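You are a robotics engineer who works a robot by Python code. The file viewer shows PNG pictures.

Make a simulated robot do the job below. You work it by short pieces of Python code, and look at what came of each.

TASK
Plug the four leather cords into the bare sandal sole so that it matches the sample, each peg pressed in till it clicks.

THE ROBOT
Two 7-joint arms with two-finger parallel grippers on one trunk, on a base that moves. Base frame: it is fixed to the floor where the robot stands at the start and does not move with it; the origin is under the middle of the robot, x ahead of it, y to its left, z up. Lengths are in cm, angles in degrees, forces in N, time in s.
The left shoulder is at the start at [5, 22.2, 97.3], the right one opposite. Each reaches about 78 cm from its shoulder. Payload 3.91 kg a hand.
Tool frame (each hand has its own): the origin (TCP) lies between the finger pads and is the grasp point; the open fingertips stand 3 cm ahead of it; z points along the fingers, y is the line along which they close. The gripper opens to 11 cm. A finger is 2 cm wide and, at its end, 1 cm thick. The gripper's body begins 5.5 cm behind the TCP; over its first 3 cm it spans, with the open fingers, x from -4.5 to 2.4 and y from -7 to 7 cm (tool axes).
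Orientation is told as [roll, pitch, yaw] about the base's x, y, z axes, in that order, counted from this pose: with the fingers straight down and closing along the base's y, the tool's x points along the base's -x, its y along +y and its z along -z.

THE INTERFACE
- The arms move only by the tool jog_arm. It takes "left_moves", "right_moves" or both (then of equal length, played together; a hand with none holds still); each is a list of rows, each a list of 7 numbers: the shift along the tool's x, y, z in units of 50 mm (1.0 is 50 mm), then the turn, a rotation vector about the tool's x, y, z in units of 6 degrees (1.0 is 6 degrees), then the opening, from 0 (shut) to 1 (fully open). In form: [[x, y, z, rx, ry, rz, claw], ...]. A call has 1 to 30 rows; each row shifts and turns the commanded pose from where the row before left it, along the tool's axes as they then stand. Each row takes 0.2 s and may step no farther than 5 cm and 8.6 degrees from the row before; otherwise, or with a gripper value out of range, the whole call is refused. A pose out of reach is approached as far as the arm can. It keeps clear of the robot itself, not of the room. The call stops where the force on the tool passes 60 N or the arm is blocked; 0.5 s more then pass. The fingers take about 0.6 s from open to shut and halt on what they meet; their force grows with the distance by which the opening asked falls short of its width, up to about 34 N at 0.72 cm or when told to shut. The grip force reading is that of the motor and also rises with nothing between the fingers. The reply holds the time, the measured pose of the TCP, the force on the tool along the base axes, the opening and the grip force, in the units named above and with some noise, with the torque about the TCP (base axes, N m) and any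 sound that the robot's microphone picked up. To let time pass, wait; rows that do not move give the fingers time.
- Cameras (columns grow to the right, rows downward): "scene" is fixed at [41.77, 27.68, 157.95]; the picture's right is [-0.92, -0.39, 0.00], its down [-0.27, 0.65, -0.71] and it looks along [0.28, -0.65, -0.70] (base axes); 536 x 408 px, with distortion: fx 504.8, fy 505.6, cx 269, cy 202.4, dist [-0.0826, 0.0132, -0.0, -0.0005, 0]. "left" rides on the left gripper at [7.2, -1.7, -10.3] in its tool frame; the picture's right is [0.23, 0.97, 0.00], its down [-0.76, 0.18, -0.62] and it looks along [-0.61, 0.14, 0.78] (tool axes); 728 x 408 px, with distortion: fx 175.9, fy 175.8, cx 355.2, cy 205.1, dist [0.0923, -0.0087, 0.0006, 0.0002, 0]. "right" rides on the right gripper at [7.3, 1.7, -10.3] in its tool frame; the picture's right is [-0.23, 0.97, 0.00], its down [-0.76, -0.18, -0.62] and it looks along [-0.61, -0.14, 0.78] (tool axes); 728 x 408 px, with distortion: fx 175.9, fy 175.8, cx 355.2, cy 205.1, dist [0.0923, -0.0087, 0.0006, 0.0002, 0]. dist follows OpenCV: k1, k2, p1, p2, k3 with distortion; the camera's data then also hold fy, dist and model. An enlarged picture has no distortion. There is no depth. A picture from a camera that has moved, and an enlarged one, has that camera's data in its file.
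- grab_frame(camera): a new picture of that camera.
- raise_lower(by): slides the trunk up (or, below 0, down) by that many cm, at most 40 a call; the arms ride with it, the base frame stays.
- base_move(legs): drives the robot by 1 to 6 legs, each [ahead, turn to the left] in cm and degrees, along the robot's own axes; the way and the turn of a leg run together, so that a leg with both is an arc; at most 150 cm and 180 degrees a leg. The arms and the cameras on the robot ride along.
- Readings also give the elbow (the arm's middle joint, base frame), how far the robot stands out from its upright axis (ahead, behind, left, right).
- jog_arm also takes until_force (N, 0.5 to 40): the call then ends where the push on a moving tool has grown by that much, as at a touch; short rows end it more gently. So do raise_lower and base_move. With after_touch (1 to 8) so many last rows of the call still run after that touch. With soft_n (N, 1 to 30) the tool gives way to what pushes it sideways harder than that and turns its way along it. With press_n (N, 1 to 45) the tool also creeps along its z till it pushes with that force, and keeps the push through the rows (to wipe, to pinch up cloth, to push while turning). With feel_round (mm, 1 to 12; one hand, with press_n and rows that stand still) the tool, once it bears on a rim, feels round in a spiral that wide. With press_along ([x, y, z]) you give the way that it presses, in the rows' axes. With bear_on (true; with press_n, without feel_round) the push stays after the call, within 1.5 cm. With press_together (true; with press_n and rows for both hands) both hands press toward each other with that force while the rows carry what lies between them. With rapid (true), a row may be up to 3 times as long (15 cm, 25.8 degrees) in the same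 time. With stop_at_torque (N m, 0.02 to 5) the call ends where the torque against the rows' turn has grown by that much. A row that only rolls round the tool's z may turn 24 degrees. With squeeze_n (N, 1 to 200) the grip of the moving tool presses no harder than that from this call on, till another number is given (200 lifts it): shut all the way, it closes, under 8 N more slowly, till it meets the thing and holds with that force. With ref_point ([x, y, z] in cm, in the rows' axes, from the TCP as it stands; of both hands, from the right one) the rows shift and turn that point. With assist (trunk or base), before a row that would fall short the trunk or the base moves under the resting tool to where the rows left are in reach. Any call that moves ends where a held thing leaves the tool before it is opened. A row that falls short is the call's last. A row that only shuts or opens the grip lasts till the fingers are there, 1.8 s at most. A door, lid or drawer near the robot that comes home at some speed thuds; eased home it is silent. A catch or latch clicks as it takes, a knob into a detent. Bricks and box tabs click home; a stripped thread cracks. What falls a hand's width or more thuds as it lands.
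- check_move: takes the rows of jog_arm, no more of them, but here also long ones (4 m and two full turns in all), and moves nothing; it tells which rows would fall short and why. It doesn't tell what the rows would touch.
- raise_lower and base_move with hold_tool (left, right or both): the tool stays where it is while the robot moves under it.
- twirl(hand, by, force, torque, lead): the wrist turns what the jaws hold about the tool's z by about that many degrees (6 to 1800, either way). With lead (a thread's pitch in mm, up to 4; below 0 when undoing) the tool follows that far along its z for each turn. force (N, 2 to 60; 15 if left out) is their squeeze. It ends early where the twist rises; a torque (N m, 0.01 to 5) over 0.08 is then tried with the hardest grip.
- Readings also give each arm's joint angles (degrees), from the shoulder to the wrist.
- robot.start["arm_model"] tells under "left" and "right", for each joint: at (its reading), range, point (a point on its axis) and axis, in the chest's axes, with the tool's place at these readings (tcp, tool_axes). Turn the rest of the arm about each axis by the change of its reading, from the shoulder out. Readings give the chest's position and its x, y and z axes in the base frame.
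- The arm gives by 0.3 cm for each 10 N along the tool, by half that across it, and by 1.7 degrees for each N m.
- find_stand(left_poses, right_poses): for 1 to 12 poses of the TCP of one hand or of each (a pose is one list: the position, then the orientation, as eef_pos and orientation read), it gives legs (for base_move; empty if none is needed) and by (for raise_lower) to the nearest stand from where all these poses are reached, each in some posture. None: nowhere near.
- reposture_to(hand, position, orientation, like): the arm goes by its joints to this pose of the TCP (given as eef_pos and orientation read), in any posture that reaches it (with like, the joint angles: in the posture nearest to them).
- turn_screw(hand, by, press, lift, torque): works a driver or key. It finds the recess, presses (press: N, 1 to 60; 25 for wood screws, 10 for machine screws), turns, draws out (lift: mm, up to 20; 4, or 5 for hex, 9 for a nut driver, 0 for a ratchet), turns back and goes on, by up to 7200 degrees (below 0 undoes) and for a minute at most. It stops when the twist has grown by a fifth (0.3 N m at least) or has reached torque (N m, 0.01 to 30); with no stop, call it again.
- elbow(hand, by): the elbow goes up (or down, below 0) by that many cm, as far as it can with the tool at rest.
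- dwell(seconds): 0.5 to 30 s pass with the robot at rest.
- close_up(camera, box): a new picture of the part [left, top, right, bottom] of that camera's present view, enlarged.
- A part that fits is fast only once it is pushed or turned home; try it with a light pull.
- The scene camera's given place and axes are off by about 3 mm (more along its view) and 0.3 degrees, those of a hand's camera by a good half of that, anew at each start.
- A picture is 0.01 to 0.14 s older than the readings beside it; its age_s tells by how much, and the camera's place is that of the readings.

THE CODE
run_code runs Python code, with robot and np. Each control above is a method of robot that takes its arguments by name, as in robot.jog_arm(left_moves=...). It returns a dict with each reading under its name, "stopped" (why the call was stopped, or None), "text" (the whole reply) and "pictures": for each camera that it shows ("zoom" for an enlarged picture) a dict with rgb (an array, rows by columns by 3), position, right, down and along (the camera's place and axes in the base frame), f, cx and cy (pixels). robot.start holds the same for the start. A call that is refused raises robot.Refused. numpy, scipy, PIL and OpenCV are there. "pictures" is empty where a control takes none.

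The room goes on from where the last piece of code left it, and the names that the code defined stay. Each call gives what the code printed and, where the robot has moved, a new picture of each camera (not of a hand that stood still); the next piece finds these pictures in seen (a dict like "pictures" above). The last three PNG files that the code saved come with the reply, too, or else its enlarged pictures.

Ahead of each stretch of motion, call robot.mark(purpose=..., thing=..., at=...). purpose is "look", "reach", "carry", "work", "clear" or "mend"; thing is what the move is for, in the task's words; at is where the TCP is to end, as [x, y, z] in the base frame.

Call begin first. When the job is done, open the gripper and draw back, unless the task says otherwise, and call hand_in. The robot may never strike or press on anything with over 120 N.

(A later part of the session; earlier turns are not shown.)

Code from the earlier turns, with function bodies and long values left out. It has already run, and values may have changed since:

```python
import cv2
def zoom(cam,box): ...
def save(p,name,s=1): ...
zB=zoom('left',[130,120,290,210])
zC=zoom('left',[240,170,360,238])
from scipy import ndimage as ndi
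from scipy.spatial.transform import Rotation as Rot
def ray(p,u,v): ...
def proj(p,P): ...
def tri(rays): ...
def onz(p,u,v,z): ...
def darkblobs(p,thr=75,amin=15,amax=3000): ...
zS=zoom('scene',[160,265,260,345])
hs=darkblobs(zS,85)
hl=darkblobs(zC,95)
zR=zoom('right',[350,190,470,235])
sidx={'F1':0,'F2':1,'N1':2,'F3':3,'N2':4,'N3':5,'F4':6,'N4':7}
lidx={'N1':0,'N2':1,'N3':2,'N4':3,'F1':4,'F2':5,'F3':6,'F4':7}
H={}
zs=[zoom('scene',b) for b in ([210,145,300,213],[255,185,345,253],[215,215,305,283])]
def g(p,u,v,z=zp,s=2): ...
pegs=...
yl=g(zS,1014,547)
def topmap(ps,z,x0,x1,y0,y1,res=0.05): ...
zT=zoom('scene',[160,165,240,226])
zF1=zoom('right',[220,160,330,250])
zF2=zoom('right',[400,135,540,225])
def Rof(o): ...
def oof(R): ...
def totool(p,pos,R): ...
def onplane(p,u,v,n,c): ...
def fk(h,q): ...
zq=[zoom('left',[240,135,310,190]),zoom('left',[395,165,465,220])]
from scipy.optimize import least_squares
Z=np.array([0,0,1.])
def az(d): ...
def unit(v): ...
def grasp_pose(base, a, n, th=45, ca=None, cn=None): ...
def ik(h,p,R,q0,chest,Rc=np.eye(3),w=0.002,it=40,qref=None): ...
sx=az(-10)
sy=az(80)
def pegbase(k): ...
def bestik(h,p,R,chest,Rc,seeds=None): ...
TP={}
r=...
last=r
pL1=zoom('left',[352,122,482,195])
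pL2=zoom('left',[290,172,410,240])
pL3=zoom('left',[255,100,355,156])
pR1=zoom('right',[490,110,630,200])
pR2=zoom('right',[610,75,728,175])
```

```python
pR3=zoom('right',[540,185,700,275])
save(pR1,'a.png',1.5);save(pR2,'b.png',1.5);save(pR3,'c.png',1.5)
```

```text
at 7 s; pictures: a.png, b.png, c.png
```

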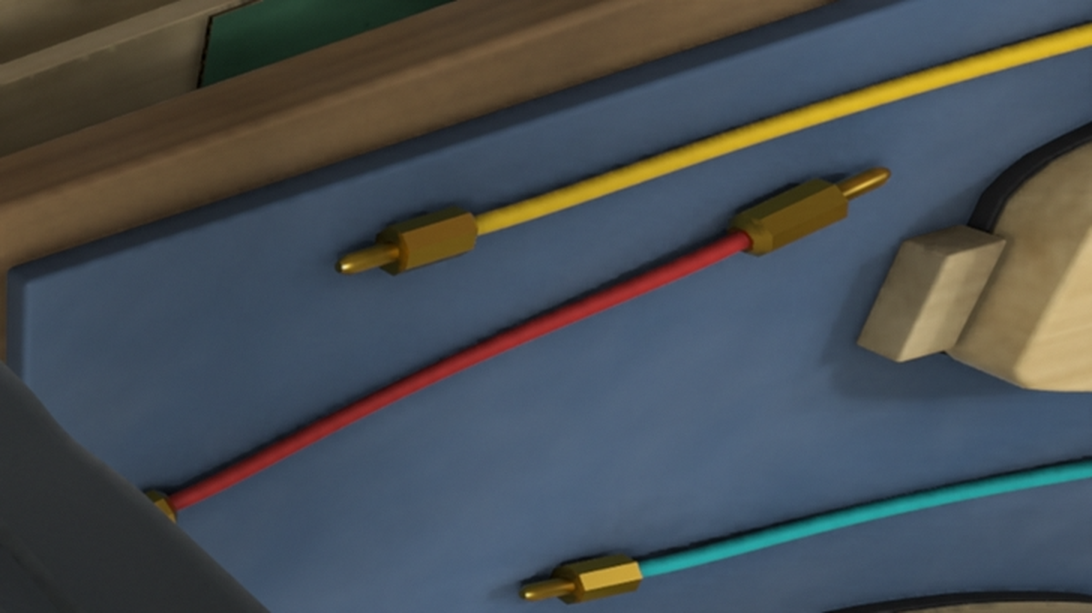

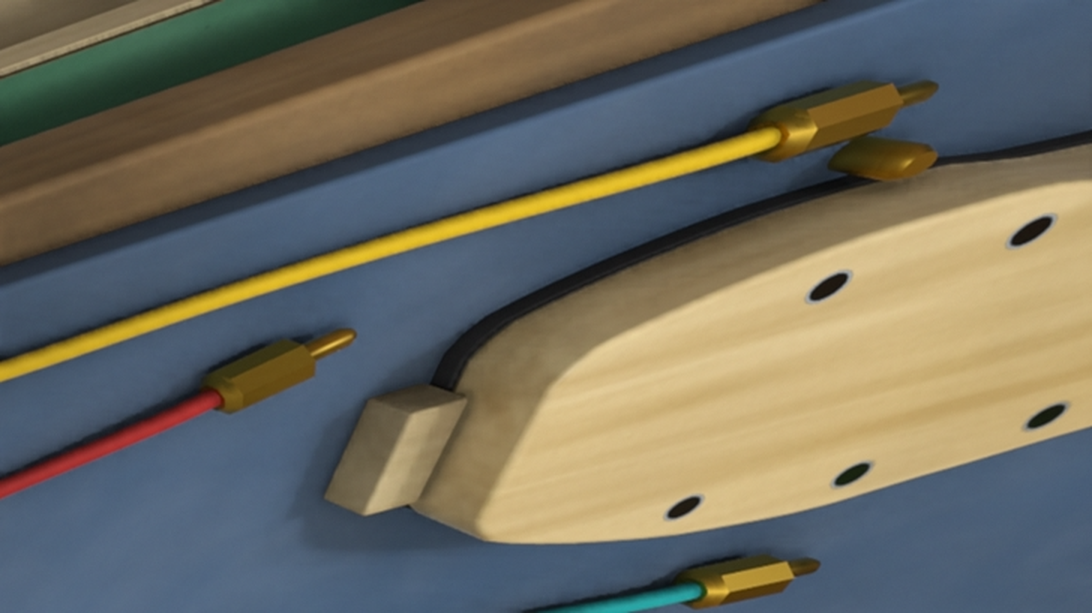

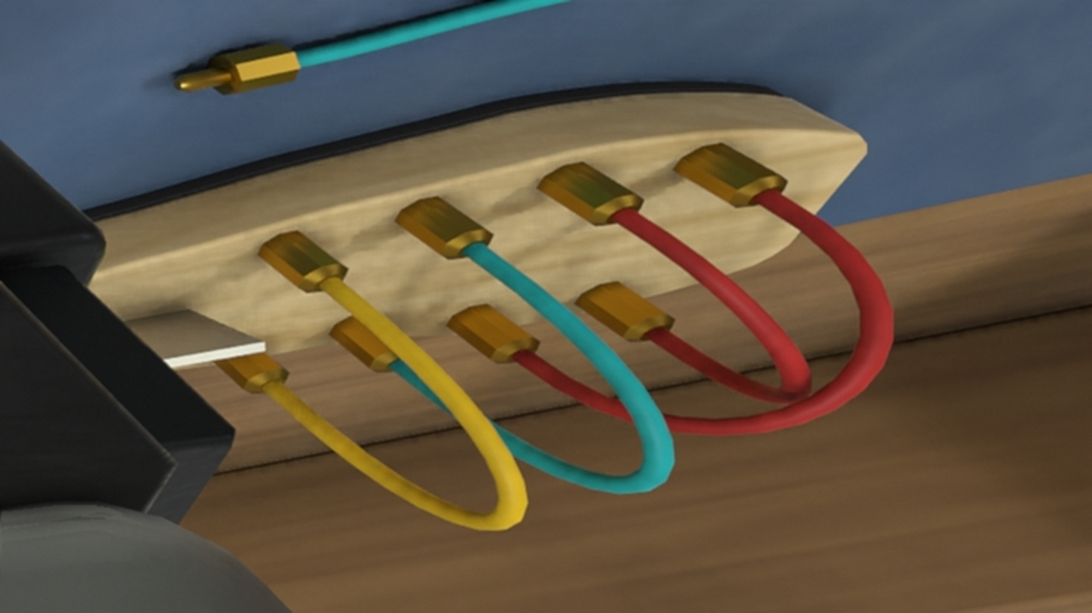

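```python
def orth(M): U,S,V=np.linalg.svd(M);return U@V
MP={'left':np.array([7.25,-1.7,-10.28]),'right':np.array([7.25,1.7,-10.28])}
MR={'left':orth(np.array([[0.2268,0.974,0],[-0.761,0.1772,-0.624],[-0.608,0.1415,0.7813]]).T),
    'right':orth(np.array([[-0.2268,0.974,0],[-0.761,-0.1772,-0.624],[-0.608,-0.1415,0.7813]]).T)}
def camR(p): return orth(np.stack([p['right'],p['down'],p['along']],1))
def toolpose(p,h):
    R=camR(p)@MR[h].T;return p['position']-R@MP[h],R
def meta(p): return {k:v for k,v in p.items() if k!='rgb'}
CAL={'scene':np.zeros(6),'left':np.zeros(6),'right':np.zeros(6),'base':np.zeros(3)}
def cor(p,cam,old=False,cal=None):
    cal=cal or CAL;d=cal[cam];q=dict(p);R=camR(p);pos=p['position']+R@d[:3];R=R@Rot.from_rotvec(np.radians(d[3:])).as_matrix()
    if old or cam=='scene':
        b=cal['base'];Rb=Rot.from_euler('z',b[2],degrees=True).as_matrix();c=np.array([18.5,-9.5,0]);pos=Rb@(pos-c)+c+[b[0],b[1],0];R=Rb@R
    q['position']=pos;q['right'],q['down'],q['along']=R.T;return q
def intool(p,h):
    q=meta(p);q['position']=MP[h].copy();q['right'],q['down'],q['along']=MR[h].T;return q
def px(u,v,s=1.5): return ((u+.5)/s-.5,(v+.5)/s-.5)
OBS=[] # (pic,cam,old,{name:(uv,sigma)})
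def addobs(p,cam,old,d,sig): OBS.append((meta(p),cam,old,{k:(np.array(v[:2],float),sig) for k,v in d.items()}))
addobs(zS,'scene',1,{k:hs[i] for k,i in sidx.items()},0.7)
addobs(zC,'left',1,{k:hl[i] for k,i in lidx.items()},0.7)
addobs(pL1,'left',0,dict(zip(['N1','N2','N3','N4','F1','F2','F4','F3'],darkblobs(pL1,95))),0.7)
addobs(pR2,'right',0,dict(zip(['N2','N1','F3','F2','F1'],darkblobs(pR2,80))),1.0)
addobs(zs[1],'scene',1,{'y_right':px(826,549,2),'rB_right':px(626,137,2),'rA_near':px(459,119,2)},2)
addobs(zs[2],'scene',1,{'t_right':px(310,108,2),'rB_left':px(773,663,2)},2)
addobs(zS,'scene',1,{'t_left':px(71,342,2),'y_left':px(1015,545,2)},2)
addobs(zB,'left',1,{'y_right':px(308,194),'rB_right':px(127,310),'rA_near':px(187,385),'y_left':px(1018,431)},1.5)
addobs(zR,'right',1,{'y_right':px(437,378)},1.5)
addobs(pL3,'left',0,{'y_right':px(353,123),'rB_right':px(78,489),'rB_left':px(1041,316)},1.5)
addobs(pL2,'left',0,{'t_right':px(327,58),'t_left':px(1049,147)},1.5)
addobs(pL1,'left',0,{'y_left':px(430,14)},1.5)
addobs(pR1,'right',0,{'y_right':px(339,267),'rB_left':px(888,174),'t_right':px(523,594)},1.5)
addobs(pR2,'right',0,{'y_left':px(936,86),'t_left':px(818,564)},1.5)
FO=[(intool(zF1,'right'),'right',px(629,122),(1,-5.5)),(intool(zF1,'right'),'right',px(694,245),(-1,-5.5)),
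(intool(zF2,'right'),'right',px(267,92),(1,5.5)),(intool(zF2,'right'),'right',px(267,246),(-1,5.5)),
(intool(zq[0],'left'),'left',px(628,150),(1,-5.5)),(intool(zq[0],'left'),'left',px(633,402),(-1,-5.5)),
(intool(zq[1],'left'),'left',px(444,151),(1,5.5)),(intool(zq[1],'left'),'left',px(341,352),(-1,5.5))]
PT={k:v.copy() for k,v in H.items()};PT.update({k:v[0].copy() for k,v in pegs.items() if k!='rA_far'});PT['y_left']=yl.copy()
PRI={}
def BA(sb=0.3,verbose=True):
    names=list(PT)
    def unpack(x):
        cal={'scene':x[:6],'left':x[6:12],'right':x[12:18],'base':x[18:21]}
        return cal,x[21:24],{k:x[24+3*i:27+3*i] for i,k in enumerate(names)}
    def res(x):
        cal,f,P=unpack(x);r=[cal['scene']/[.3,.3,.5,.3,.3,.3],cal['left']/[.18,.18,.3,.18,.18,.18],cal['right']/[.18,.18,.3,.18,.18,.18],cal['base']/sb,(f-[.97,3,0])/[.05,.06,.05]]
        for p,cam,old,d in OBS:
            q=cor(p,cam,old,cal)
            for k,(uv,s) in d.items(): r.append((proj(q,P[k])-uv)/s)
        for p,cam,uv,(a,y) in FO: r.append((proj(cor(p,cam,0,cal),[a*f[0],y+np.sign(y)*f[2],f[1]])-uv)/1.5)
        hz=np.array([P[k][2] for k in H]);r.append((hz-hz.mean())/0.01)
        tz=np.array([P[k][2] for k in names if k not in H]);r.append((tz-tz.mean())/0.08)
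        for k,(z,s) in PRI.items(): r.append([(P[k][2]-z)/s])
        return np.concatenate(r)
    x0=np.r_[CAL['scene'],CAL['left'],CAL['right'],CAL['base'],.97,3,0,np.concatenate([PT[k] for k in names])]
    s=least_squares(res,x0,loss='soft_l1',f_scale=2);cal,f,P=unpack(s.x);CAL.update(cal);PT.update(P)
    for k in H: H[k]=PT[k].copy()
    if verbose:
        print('cost',s.cost,len(s.fun),np.abs(s.fun).max());print(CAL,f)
        sd=np.sqrt(np.diag(np.linalg.inv(s.jac.T@s.jac)))
        for i,k in enumerate(names): print(k,PT[k],sd[24+3*i:27+3*i])
BA(0.01);BA(0.3)
```

```text
cost 10.378467428852634 159 1.660988450776653
{'scene': array([-0.06,  0.06,  0.1 , -0.16,  0.1 , -0.  ]), 'left': array([ 0.18, -0.01,  0.32, -0.12,  0.08, -0.12]), 'right': array([-0.11,  0.09,  0.06, -0.04,  0.3 , -0.03]), 'base': array([0., 0., 0.])} [0.97 2.99 0.02]
F1 [ 69.32 -15.86  89.77] [0.09 0.05 0.13]
F2 [ 70.31 -12.38  89.77] [0.09 0.05 0.13]
F3 [70.64 -8.79 89.77] [0.09 0.05 0.13]
F4 [70.92 -5.19 89.77] [0.09 0.06 0.13]
N1 [ 63.35 -14.79  89.77] [0.08 0.04 0.13]
N2 [ 64.02 -11.26  89.77] [0.08 0.05 0.13]
N3 [65.33 -7.85 89.77] [0.09 0.05 0.13]
N4 [65.99 -4.31 89.77] [0.09 0.05 0.13]
rA_near [ 65.36 -40.92  87.8 ] [0.11 0.12 0.16]
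rB_right [ 62.57 -41.72  87.77] [0.09 0.08 0.16]
rB_left [ 60.84 -22.42  87.78] [0.08 0.05 0.14]
y_right [ 56.59 -34.23  87.74] [0.08 0.04 0.14]
t_right [ 71.68 -29.72  87.77] [0.1  0.05 0.15]
t_left [76.3  -9.46 87.82] [0.11 0.07 0.15]
y_left [ 60.52 -11.98  87.8 ] [0.08 0.05 0.14]
cost 10.035348880836633 159 1.4659289674353906
{'scene': array([-0.09,  0.05,  0.04, -0.16,  0.13,  0.03]), 'left': array([ 0.18, -0.01,  0.31, -0.12,  0.06, -0.09]), 'right': array([-0.1 ,  0.1 ,  0.05, -0.02,  0.26, -0.04]), 'base': array([-0.01,  0.01,  0.03])} [0.97 2.99 0.03]
F1 [ 69.34 -15.85  89.74] [0.11 0.05 0.16]
F2 [ 70.33 -12.37  89.74] [0.12 0.05 0.16]
F3 [70.66 -8.78 89.74] [0.12 0.06 0.16]
F4 [70.94 -5.18 89.74] [0.12 0.07 0.16]
N1 [ 63.36 -14.78  89.74] [0.1  0.05 0.16]
N2 [ 64.04 -11.25  89.74] [0.1  0.05 0.16]
N3 [65.34 -7.83 89.74] [0.1  0.06 0.16]
N4 [66.01 -4.29 89.74] [0.1  0.07 0.16]
rA_near [ 65.36 -40.93  87.78] [0.14 0.12 0.18]
rB_right [ 62.56 -41.74  87.75] [0.11 0.09 0.18]
rB_left [ 60.84 -22.42  87.76] [0.1  0.05 0.16]
y_right [ 56.58 -34.23  87.72] [0.09 0.04 0.16]
t_right [ 71.68 -29.73  87.75] [0.13 0.05 0.17]
t_left [76.33 -9.45 87.78] [0.14 0.07 0.17]
y_left [ 60.53 -11.97  87.77] [0.1  0.06 0.17]
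at 7 s; pictures: none, as the robot has not moved
```

```python
BA(0.01,False)
q=cor(pL3,'left');zp=87.77
tip=onz(q,*px(353,123),zp);cordend=onz(q,*px(524,141),zp)
f=[onz(q,*px(*uv),zp+0.6) for uv in [(414,122),(502,128),(503,163),(415,154)]]
e=[onz(q,*px(*uv),zp+dz) for uv,dz in [((418,92),.25),((424,171),.25)]]
print(tip,cordend,np.array(f),np.array(e));print('len',np.linalg.norm(f[0]-f[1]),np.linalg.norm(f[2]-f[3]),'flat',np.linalg.norm(f[0]-f[3]),np.linalg.norm(f[1]-f[2]))
print(np.degrees(np.arctan2(*(f[0]-f[1]+f[3]-f[2])[1::-1])),np.degrees(np.arctan2(*(tip-cordend)[1::-1])),np.linalg.norm(((f[0]+f[3])/2-tip)[:2]))
a=unit(tip-cordend);pg,Rg=grasp_pose(tip-1.2*a,a,-Z,40)
def chest(): return np.array(last['chest position']),np.array(last['chest axes']).T
ph=pg+[0,0,7]
m,qb,el=bestik('left',ph,Rg,*chest());print(ph,oof(Rg),m,qb,el)
q0=np.array(last['left_joint angles']);ch,Rc=chest()
for s in np.linspace(0,1,11):
    p,R,pts,_=fk('left',q0+(qb-q0)*s);print(Rc@p+ch,Rc@pts[3]+ch,Rc@pts[5]+ch)
q=cor(pL2,'left');s=cor(zT,'scene')
print('tag',tri([ray(q,*px(88,340)),ray(s,*px(917,121,2))]),tri([ray(q,*px(336,368)),ray(s,*px(600,388,2))]))
```

```text
[ 56.59 -34.23  87.77] [ 57.12 -31.29  87.77] [[ 56.56 -32.95  88.37]
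 [ 56.78 -31.45  88.37]
 [ 57.33 -31.58  88.37]
 [ 57.06 -33.09  88.37]] [[ 56.16 -32.86  88.02]
 [ 57.41 -33.12  88.02]]
len 1.519630809400199 1.528414009638515 flat 0.5175939093193693 0.56623139044602
-99.20838739615427 -100.26045442745799 1.2315181838243807
[ 57.3  -30.28  97.19] [ 0.   40.   79.74] 18.332576227204424 [ 33.21  -4.67 -30.73  98.19  42.78 -96.2  147.11] [45.97  1.35 95.42]
[ 57.25 -21.28 116.26] [ 49.6    5.86 141.53] [ 57.22 -21.27 135.26]
[ 50.22 -30.17 114.1 ] [ 52.85   4.   137.72] [ 55.38 -24.04 131.33]
[ 44.   -37.11 116.21] [ 55.41   2.42 133.31] [ 53.36 -25.95 128.41]
[ 41.07 -41.94 121.  ] [ 57.17   1.15 128.47] [ 51.61 -27.11 126.45]
[ 42.47 -44.78 125.85] [ 58.1    0.2  123.34] [ 50.52 -27.59 125.23]
[ 47.43 -45.85 128.2 ] [ 58.16  -0.41 118.08] [ 50.34 -27.47 124.38]
[ 53.87 -45.35 126.55] [ 57.34  -0.68 112.86] [ 51.15 -26.8  123.46]
[ 59.3  -43.41 120.98] [ 55.67  -0.61 107.83] [ 52.82 -25.58 122.03]
[ 61.9  -40.17 112.92] [ 53.17  -0.24 103.14] [ 55.08 -23.79 119.73]
[ 61.03 -35.74 104.41] [49.91  0.43 98.96] [ 57.46 -21.37 116.31]
[ 57.3  -30.27  97.19] [45.97  1.35 95.42] [ 59.47 -18.26 111.75]
tag (array([ 77.58, -37.02,  92.31]), [0.020513437085642294, 0.0205134370856481]) (array([ 79.22, -30.28,  92.26]), [0.02290157659976779, 0.022901576599766986])
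at 7 s; pictures: none, as the robot has not moved
```

```python
ph=pg+[0,0,5]
robot.mark(purpose='reach',thing='the yellow cord\'s peg',at=pg.tolist())
r=robot.reposture_to(hand='left',position=ph.tolist(),orientation=oof(Rg).tolist(),like=[38,6,-47,95,55,-82,155]);print(r['text']);last=r
CMD={'left':(ph.copy(),Rg.copy())}
```

```text
t: 13.2
left_eef_pos: [57.36, -30.34, 95.05]
left_orientation: [0.2, 40.0, 80.2]
left_ft_force: [-0.2, 0.0, 0.1]
left_moment: [0.0, -0.02, 0.02]
left_gripper_width: 11.02
left_grasp_force: 0.1
left_joint angles: [39.6, 7.0, -44.3, 96.8, 54.1, -82.7, 154.7]
left_elbow: [49.83, 6.16, 97.35]
right_eef_pos: [36.72, -56.3, 109.61]
right_orientation: [0.1, 0.1, -17.9]
right_ft_force: [-0.9, -0.4, -0.3]
right_moment: [-0.02, 0.01, 0.01]
right_gripper_width: 11.01
right_grasp_force: 0.0
right_joint angles: [12.3, 100.5, 0.4, 119.9, 105.4, -95.9, 29.5]
right_elbow: [8.43, -60.16, 124.91]
trunk travel left (down, up): [-43.5, 4.8]
robot x, y, heading: [18.51, -9.92, -18.1]
stands out: [50.3, 29.3, 30.7, 58.2]
chest position: [18.65, -9.54, 119.26]
chest axes: [[0.9512, -0.3085, 0.0], [0.3085, 0.9512, 0.0], [0.0001, 0.0, 1.0]]
at 13 s; pictures: scene, left
```

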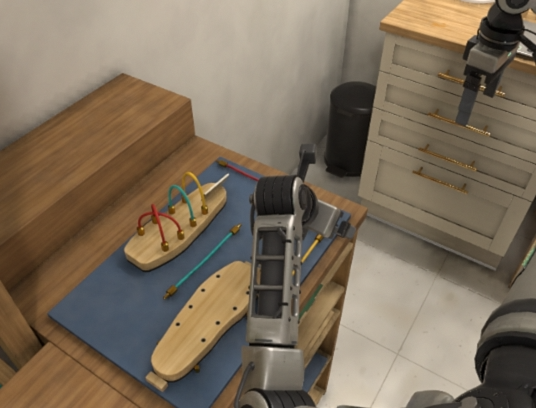

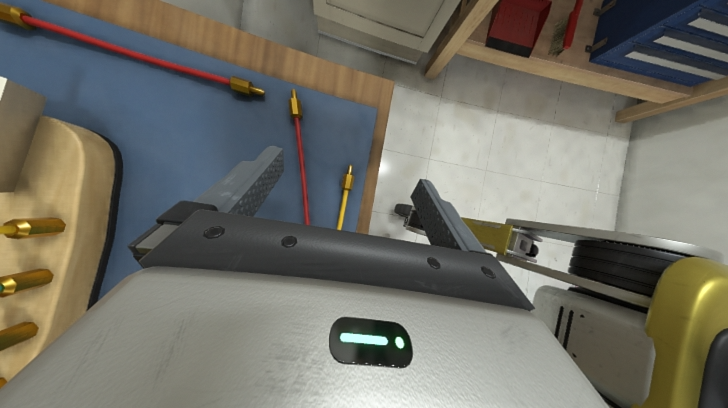

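```python
pa=zoom('left',[290,150,410,217]);pb=zoom('left',[215,65,335,132]);pc=zoom('scene',[270,130,370,250])
def pegwire(base,a,n):
    b=np.cross(a,n);L=[];r=0.65/np.cos(np.pi/8)
    ring=lambda s,r,N=8:[base+s*a+r*(np.cos(t)*n+np.sin(t)*b) for t in (np.arange(N)+.5)*2*np.pi/N]
    r0,r1=ring(0,r),ring(-1.52,r)
    for i in range(8): L+=[(r0[i],r0[i-1]),(r1[i],r1[i-1]),(r0[i],r1[i])]
    L.append((base,base+1.2*a));return L
def draw(p,lines,name,s=1.5,col=(0,255,255)):
    im=cv2.resize(np.ascontiguousarray(p['rgb']).astype(np.uint8),None,fx=s,fy=s,interpolation=cv2.INTER_CUBIC)
    for A,B in lines:
        u=(proj(p,np.array([A,B]))+.5)*s-.5
        cv2.line(im,tuple(np.round(u[0]*16).astype(int)),tuple(np.round(u[1]*16).astype(int)),col,1,cv2.LINE_AA,4)
    if name: save(im,name)
    return im
draw(cor(pa,'left'),pegwire(tip-1.2*a,a,-Z),'a.png');save(pb,'b.png',1.5);save(pc,'c.png',1.5)
p,R=toolpose(pa,'left');print(p,oof(R),ph,oof(Rg))
```

```text
[ 57.34 -30.22  95.08] [ 0.16 40.06 80.03] [ 57.3  -30.28  95.19] [ 0.   40.   79.74]
at 13 s; pictures: a.png, b.png, c.png
```

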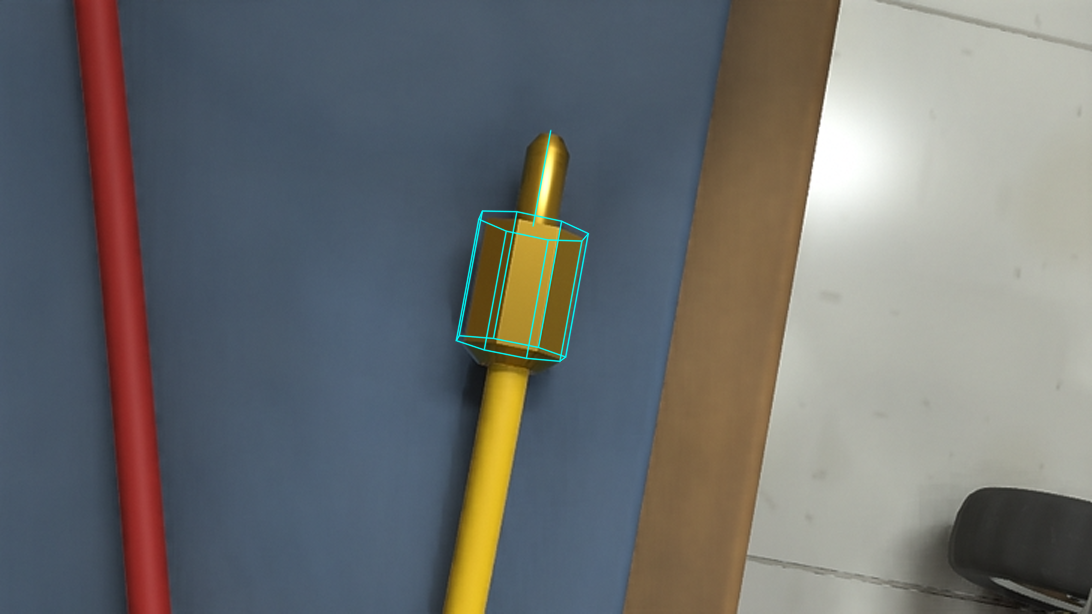

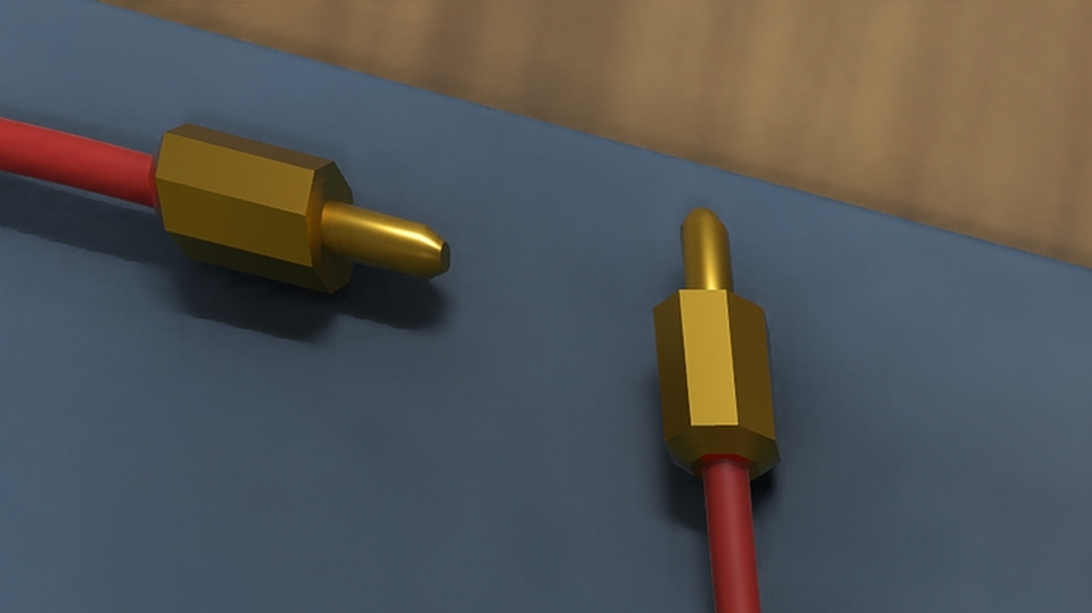

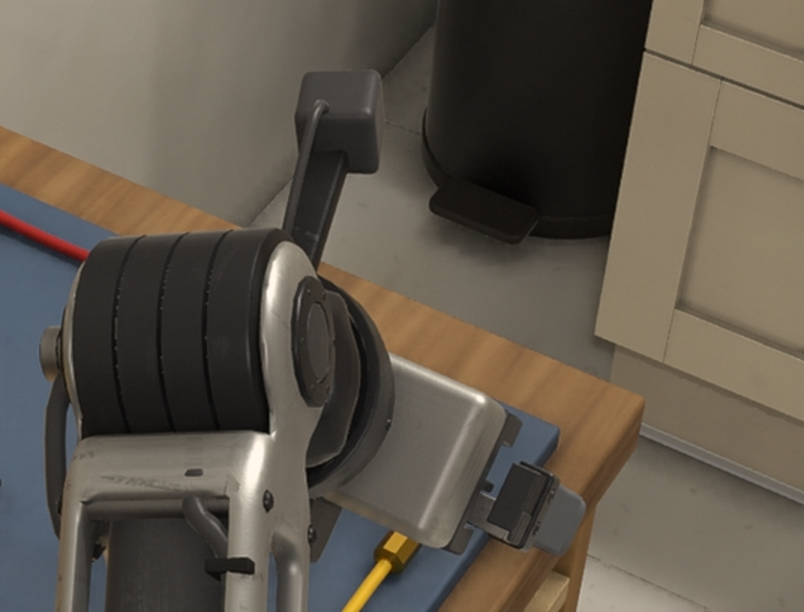

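```python
addobs(pb,'left',0,{'rA_near':px(446,258),'rB_right':px(701,211)},2.0)
addobs(pa,'left',0,{'y_right':px(551,133)},2.0)
BA(0.01)
DIM=dict(r=0.63,L=1.52,rp=0.26,Lp=1.2,Lt=0.22,rt=0.13)
def gold(rgb):
    g=rgb.astype(float);r,gg,b=g[...,0],g[...,1],g[...,2]
    return (gg>0.5*r)&(gg<1.0*r)&(b<0.52*r)&(r>35)
def peg_edges(base,a,n,cam,D):
    b=np.cross(a,n);R8=D['r']/np.cos(np.pi/8);E=[]
    ang=(np.arange(8)+.5)*np.pi/4
    v=[R8*(np.cos(t)*n+np.sin(t)*b) for t in ang]
    fn=[np.cos(t)*n+np.sin(t)*b for t in np.arange(8)*np.pi/4] # face i between v[i-1],v[i]
    vis=[(cam-base-D['r']*f)@f>0 for f in fn];bot=(cam-base)@a>0
    for i in range(8):
        if vis[i] or vis[(i+1)%8]: E.append((base+v[i],base+v[i]-D['L']*a,12))
        if vis[i] or bot: E.append((base+v[i-1],base+v[i],5))
        if vis[i]: E.append((base+v[i-1]-D['L']*a,base+v[i]-D['L']*a,4))
    s=unit(np.cross(a,cam-base));l=D['Lp']-D['Lt']
    for sg in(1,-1):
        E.append((base+sg*D['rp']*s+(0.05 if bot else 0.4)*a,base+sg*D['rp']*s+l*a,10))
        E.append((base+sg*D['rp']*s+l*a,base+sg*D['rt']*s+D['Lp']*a,3))
    w=np.cross(s,a);w=w if (w@(cam-base)<0)==bot else -w
    E.append((base+D['Lp']*a+D['rt']*(0.95*w+.4*s),base+D['Lp']*a+D['rt']*(0.95*w-.4*s),4))
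    P=[];T=[]
    for A,B,N in E:
        for t in (np.arange(N)+.7)/(N+.4): P.append(A+t*(B-A));T.append(unit(B-A))
    return np.array(P),np.array(T)
def fitpeg(pics,base,a,n,sp=(1,1,1),sr=(20,20,20),frame=np.eye(3),rng=(14,9,6,4,3,3),D=None,pri=None):
    D=D or DIM;a=unit(a);n=unit(n-(n@a)*a);b0=base.copy() if pri is None else pri;tot=np.zeros(3);pre=[]
    for p in pics:
        g=ndi.gaussian_filter(p['rgb'].astype(float),(1,1,0));pre.append((g,ndi.binary_dilation(ndi.binary_opening(gold(g),iterations=1),iterations=3)))
    for rr in rng:
        A=[];B=[];W=[]
        for p,(g,gm) in zip(pics,pre):
            P,T=peg_edges(base,a,n,p['position'],D);u=proj(p,P);t=proj(p,P+.01*T)-u;t/=np.linalg.norm(t,axis=1)[:,None];nn=np.c_[-t[:,1],t[:,0]]
            ss=np.arange(-rr-1,rr+1.01,.25);U=u[:,None]+ss[None,:,None]*nn[:,None]
            I=np.stack([ndi.map_coordinates(g[...,c],[U[...,1],U[...,0]],order=1,mode='nearest') for c in range(3)],-1)
            G=np.linalg.norm(I[:,8:]-I[:,:-8],axis=2);ok=ndi.map_coordinates(gm.astype(float),[U[:,4:-4,1],U[:,4:-4,0]],order=0)
            s2=ss[4:-4]
            Jp=np.stack([((proj(p,P+.01*e)-u)*nn).sum(1)/.01 for e in np.eye(3)],1);Jr=np.cross(P-base,Jp)
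            for i in range(len(P)):
                gi=ndi.gaussian_filter1d(G[i],2);pk=np.where((gi[1:-1]>gi[:-2])&(gi[1:-1]>=gi[2:])&(gi[1:-1]>7)&(ok[i,1:-1]>0))[0]+1
                if len(pk):
                    j=pk[np.argmax(np.minimum(gi[pk],30)*np.exp(-(s2[pk]/rr)**2))];A.append(np.r_[Jp[i],Jr[i]]);B.append(s2[j])
        A=np.array(A);B=np.array(B);w=np.ones(len(B))
        Pm=np.zeros((6,6));Pm[:3,:3]=frame.T/np.array(sp)[:,None];Pm[3:,3:]=frame.T/np.radians(sr)[:,None]
        for k in range(6):
            x=np.linalg.lstsq(np.vstack([A*w[:,None]/2,Pm]),np.r_[B*w/2,-Pm@np.r_[base-b0,tot]],rcond=None)[0]
            e=B-A@x;w=1/np.sqrt(1+(e/max(.7,rr/5))**2)
        base=base+x[:3];Rm=Rot.from_rotvec(x[3:]).as_matrix();a=Rm@a;n=Rm@n;tot+=x[3:]
    return base,a,n,(len(e),float(np.median(np.abs(e))))
def drawpeg(p,pg_,name=None,s=1.5,extra=[]):
    L=list(extra)
    for base,a,n in pg_:
        P,T=peg_edges(base,a,n,p['position'],DIM);L+=[(x-.02*t,x+.02*t) for x,t in zip(P,T)]
    return draw(p,L,name,s)
ps=[cor(pa,'left'),cor(pL3,'left'),cor(zs[1],'scene'),cor(pR1,'right')]
for rr in (.6,.625,.65):
  for L in(1.5,1.55,1.6):
    print(rr,L,fitpeg(ps[:1],tip-1.2*a,a,-Z,sp=(1,1,.01),D=dict(DIM,r=rr,L=L)))
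f=fitpeg(ps,tip-1.2*a,a,-Z);print(f)
for p,nm in zip(ps,'abc'): drawpeg(p,[f[:3]],nm+'.png')
```

```text
cost 11.68240356371163 165 1.6905488568178813
{'scene': array([-0.06,  0.05,  0.09, -0.2 ,  0.11, -0.02]), 'left': array([ 0.17, -0.01,  0.32, -0.08,  0.12, -0.12]), 'right': array([-0.11,  0.09,  0.05, -0.02,  0.3 , -0.06]), 'base': array([0., 0., 0.])} [0.97 3.02 0.04]
F1 [ 69.29 -15.83  89.75] [0.04 0.04 0.09]
F2 [ 70.28 -12.36  89.75] [0.04 0.04 0.09]
F3 [70.61 -8.76 89.75] [0.04 0.04 0.09]
F4 [70.88 -5.17 89.75] [0.05 0.04 0.09]
N1 [ 63.32 -14.77  89.75] [0.04 0.03 0.09]
N2 [ 63.99 -11.24  89.75] [0.04 0.03 0.09]
N3 [65.29 -7.82 89.75] [0.04 0.04 0.09]
N4 [65.95 -4.29 89.75] [0.04 0.04 0.09]
rA_near [ 65.26 -40.83  87.8 ] [0.04 0.07 0.12]
rB_right [ 62.55 -41.68  87.75] [0.03 0.07 0.11]
rB_left [ 60.8  -22.4   87.76] [0.04 0.04 0.09]
y_right [ 56.57 -34.22  87.72] [0.03 0.03 0.08]
t_right [ 71.65 -29.7   87.75] [0.06 0.05 0.1 ]
t_left [76.27 -9.43 87.8 ] [0.07 0.06 0.1 ]
y_left [ 60.48 -11.96  87.79] [0.05 0.05 0.09]
0.6 1.5 (array([ 56.78, -32.99,  87.77]), array([-0.17, -0.98, -0.01]), array([-0.02,  0.01, -1.  ]), (124, 0.25149833364563956))
0.6 1.55 (array([ 56.78, -33.  ,  87.77]), array([-0.17, -0.98, -0.06]), array([-0.02,  0.06, -1.  ]), (122, 0.488220077726712))
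0.6 1.6 (array([ 56.78, -33.04,  87.77]), array([-0.18, -0.98, -0.08]), array([-0.01,  0.09, -1.  ]), (107, 0.2783927651874166))
0.625 1.5 (array([ 56.77, -32.99,  87.77]), array([-0.16, -0.99, -0.  ]), array([-0.05,  0.01, -1.  ]), (121, 0.5841631498981081))
0.625 1.55 (array([ 56.77, -32.99,  87.77]), array([-0.16, -0.99,  0.  ]), array([-0.05,  0.01, -1.  ]), (106, 0.5504811809767751))
0.625 1.6 (array([ 56.77, -32.99,  87.77]), array([-0.16, -0.99, -0.  ]), array([-0.05,  0.01, -1.  ]), (105, 0.5057848367687894))
0.65 1.5 (array([ 56.78, -32.99,  87.77]), array([-0.16, -0.99, -0.  ]), array([-0.02,  0.  , -1.  ]), (87, 0.5387891006818877))
0.65 1.55 (array([ 56.76, -32.99,  87.77]), array([-0.14, -0.99, -0.01]), array([-0.08,  0.02, -1.  ]), (83, 0.5217859345890282))
0.65 1.6 (array([ 56.76, -32.99,  87.77]), array([-0.14, -0.99,  0.  ]), array([-0.06,  0.  , -1.  ]), (92, 0.5835950040708369))
(array([ 56.77, -33.02,  87.68]), array([-0.16, -0.99,  0.01]), array([-0.05,  0.  , -1.  ]), (419, 0.5006609273078919))
at 13 s; pictures: a.png, b.png, c.png
```

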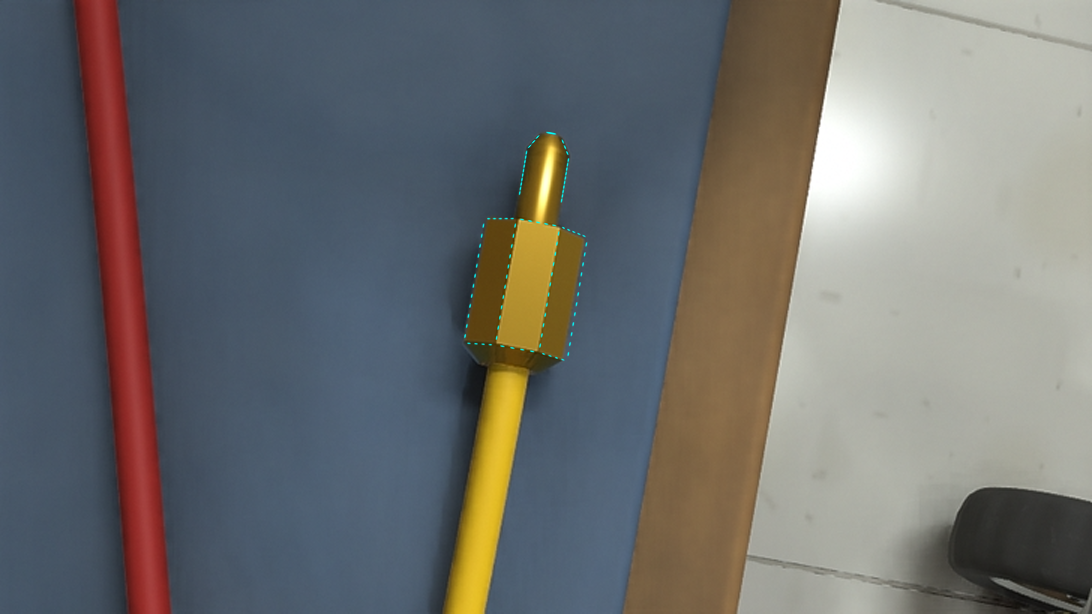

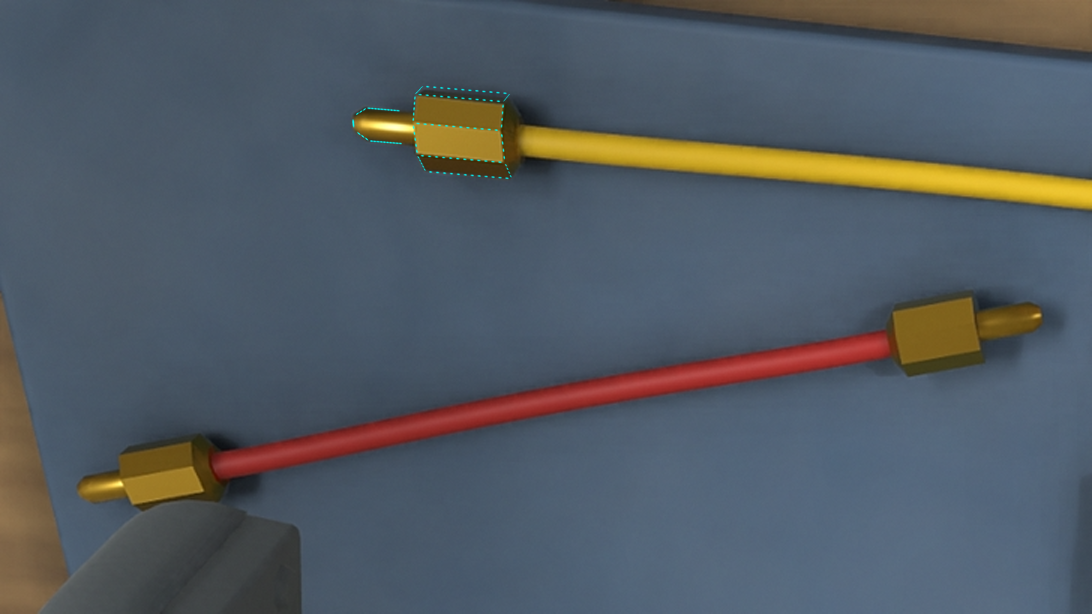

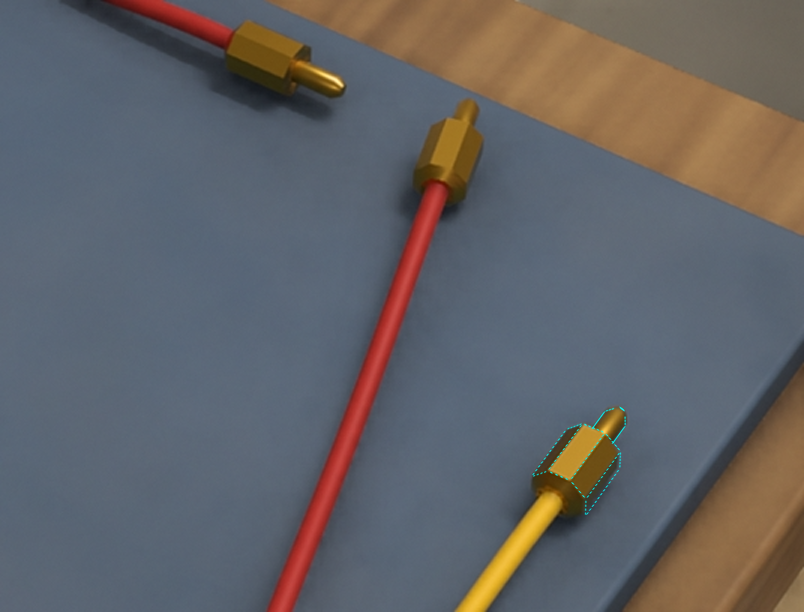

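```python
DIM.update(r=0.6,L=1.5,rp=0.25)
def mkrows(p,R,path):
    rows=[]
    for p2,R2,w in path:
        rows.append([*map(float,R.T@(p2-p)/5),*map(float,np.degrees(Rot.from_matrix(R.T@R2).as_rotvec())/6),float(np.clip(w/11,0,1))]);p,R=p2,R2
    return rows
def slerp(R0,R1,s): return R0@Rot.from_rotvec(s*Rot.from_matrix(R0.T@R1).as_rotvec()).as_matrix()
def line(p0,R0,p1,R1,w,n,ease=True,ref=(0,0,3)):
    ref=np.array(ref,float);out=[]
    for i in range(1,n+1):
        s=i/n;s=(0.35*s+0.65*s*s*(3-2*s)) if ease else s;R=slerp(R0,R1,s)
        out.append(((p0+R0@ref)*(1-s)+(p1+R1@ref)*s-R@ref,R,w))
    return out
def cur(h): return toolpose(robot.grab_frame(camera=h)['pictures'][h],h)
def brief(r,hs=('left','right')):
    known=('_eef_pos','_orientation','_ft_force','_moment','_gripper_width','_grasp_force','_joint angles','_elbow')
    for l in r['text'].split('\n'):
        k=l.split(':')[0]
        if not(k.endswith(known) or k in('trunk travel left (down, up)','robot x, y, heading','stands out','chest position','chest axes')): print(l)
    for h in hs: print(h,*[r.get(h+k) for k in known])
def jog(quiet=False,**kw):
    global last
    args={};paths={}
    for h in('left','right'):
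        if h in kw: paths[h]=kw.pop(h);args[h+'_moves']=mkrows(*CMD[h],paths[h])
    r=robot.jog_arm(**args,**kw);last=r
    for h in paths: CMD[h]=cur(h) if r['stopped'] else (paths[h][-1][0].copy(),paths[h][-1][1].copy())
    if r['stopped']: print('STOPPED',r['stopped'])
    if not quiet:
        brief(r,list(paths))
        for h in paths:
            p,R=cur(h);print(' err',p+3*R[:,2]-paths[h][-1][0]-3*paths[h][-1][1][:,2],np.degrees(Rot.from_matrix(R@paths[h][-1][1].T).as_rotvec()))
    return r
def check(**kw): return robot.check_move(**{h+'_moves':mkrows(*CMD[h],v) for h,v in kw.items()})['text']
CMD['right']=cur('right')
f=fitpeg(ps,tip-1.2*a,a,-Z);print(f)
yb=np.array([56.78,-33.0,87.75]);ya=unit([f[1][0],f[1][1],0])
pg,Rg=grasp_pose(yb,ya,-Z,40)
robot.mark(purpose='reach',thing='the yellow cord\'s peg',at=pg.tolist())
r=jog(left=line(*CMD['left'],pg+[0,0,0.08],Rg,2.6,7))
pa=zoom('left',[290,135,410,202]);save(pa,'a.png',1.5)
print(cur('left')[0],pg)
```

```text
(array([ 56.78, -33.02,  87.7 ]), array([-0.18, -0.98,  0.01]), array([-0.01, -0.01, -1.  ]), (438, 0.2528112156050731))
t: 15.1
left joints allow a turn about the tool's z of: [340.0, -30.0]
left [57.46, -30.28, 90.17] [0.3, 40.1, 80.2] [-0.4, 0.0, 0.1] [0.01, -0.01, 0.01] 2.62 0.1 [35.3, 7.4, -45.7, 92.6, 52.1, -76.8, 149.7] [48.56, 6.76, 96.07]
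 err [ 0.12 -0.02 -0.03] [-0.04  0.25  0.13]
[ 57.4  -30.24  90.22] [ 57.27 -30.22  90.17]
at 15 s; pictures: scene, left, a.png
```

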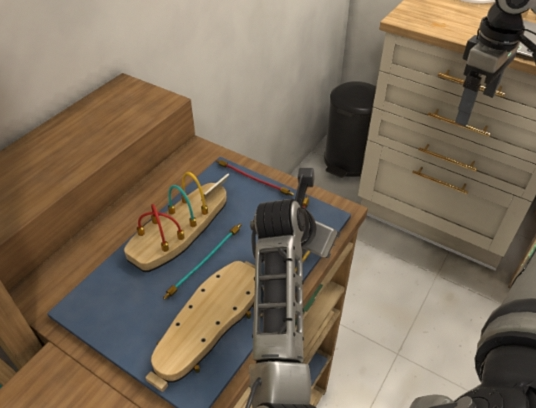

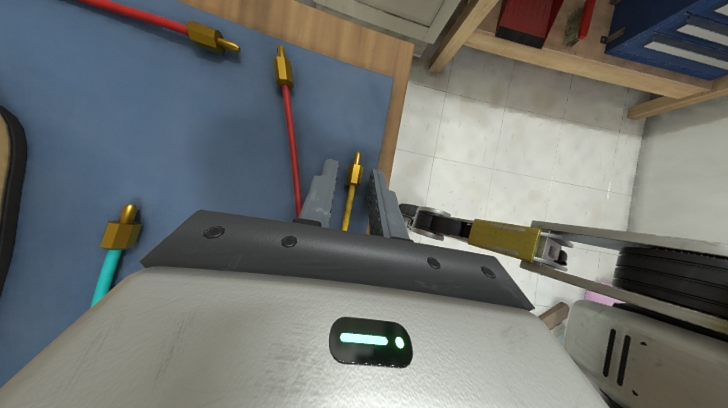

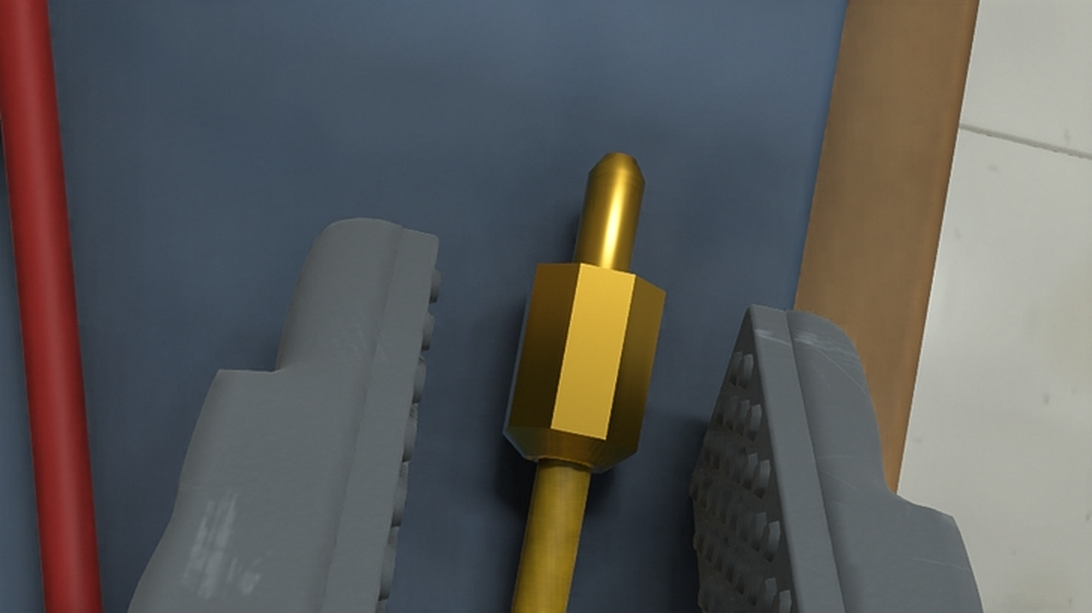

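```python
ta=intool(pa,'left')
FO=[(p,c,uv,(a_,np.sign(y)*5.6)) for p,c,uv,(a_,y) in FO]
FO+=[(ta,'left',px(439,234),(1,-1.4)),(ta,'left',px(750,304),(1,1.4))]
addobs(pa,'left',0,{'y_right':px(620,155)},2.5)
pb=zoom('left',[215,30,335,97]);pc=zoom('left',[80,190,180,256]);save(pb,'b.png',1.5);save(pc,'c.png',1.5)
BA(0.01)
def inhand(h,f,p):
    P,R=toolpose(p,h);b,a,n=R.T@(f[0]-P),R.T@f[1],R.T@f[2]
    print(h,'in hand: base',b,'theta',round(np.degrees(np.arctan2(a[2],a[0])),1),'side',round(np.degrees(a[1]),1),'roll',round(np.degrees(n[1]),1),'corner1 a',round((np.array([.97,0,3])-b)@a,2),'corner2 n',round((np.array([-.97,0,3])-b)@n,2))
    return b,a,n
for sp_ in(1,.01):
    f=fitpeg([cor(pa,'left')],yb,ya,-Z,sp=(1,1,sp_));print(f);inhand('left',f,pa)
drawpeg(cor(pa,'left'),[f[:3]],'a.png');
```

```text
cost 13.86181125950145 171 1.7078669706458882
{'scene': array([ 0.01, -0.03, -0.02, -0.2 ,  0.06,  0.  ]), 'left': array([ 0.15, -0.04,  0.17, -0.22,  0.19, -0.1 ]), 'right': array([-0.12,  0.08, -0.1 , -0.09,  0.31, -0.02]), 'base': array([0., 0., 0.])} [0.98 3.05 0.  ]
F1 [ 69.27 -15.8   89.9 ] [0.04 0.03 0.07]
F2 [ 70.26 -12.32  89.9 ] [0.04 0.04 0.07]
F3 [70.59 -8.73 89.91] [0.04 0.04 0.07]
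F4 [70.87 -5.13 89.9 ] [0.04 0.04 0.07]
N1 [ 63.29 -14.74  89.9 ] [0.03 0.03 0.07]
N2 [ 63.97 -11.21  89.9 ] [0.03 0.03 0.07]
N3 [65.27 -7.79 89.9 ] [0.04 0.04 0.07]
N4 [65.93 -4.25 89.9 ] [0.04 0.04 0.07]
rA_near [ 65.27 -40.8   87.93] [0.04 0.07 0.1 ]
rB_right [ 62.55 -41.64  87.87] [0.03 0.07 0.1 ]
rB_left [ 60.79 -22.36  87.9 ] [0.04 0.04 0.08]
y_right [ 56.57 -34.18  87.82] [0.02 0.03 0.07]
t_right [ 71.64 -29.66  87.89] [0.06 0.05 0.08]
t_left [76.26 -9.39 87.95] [0.06 0.06 0.08]
y_left [ 60.46 -11.92  87.93] [0.04 0.04 0.08]
(array([ 56.79, -32.96,  87.8 ]), array([-0.17, -0.98,  0.01]), array([-0.03, -0.01, -1.  ]), (116, 0.33003934454466455))
left in hand: base [0.56 0.12 3.65] theta 39.4 side -0.0 roll 1.5 corner1 a -0.1 corner2 n 0.47
(array([ 56.78, -32.97,  87.75]), array([-0.17, -0.98,  0.02]), array([-0.03, -0.01, -1.  ]), (118, 0.4833024573968204))
left in hand: base [0.55 0.12 3.69] theta 39.0 side -0.1 roll 1.5 corner1 a -0.11 corner2 n 0.41
at 15 s; pictures: b.png, c.png, a.png
```

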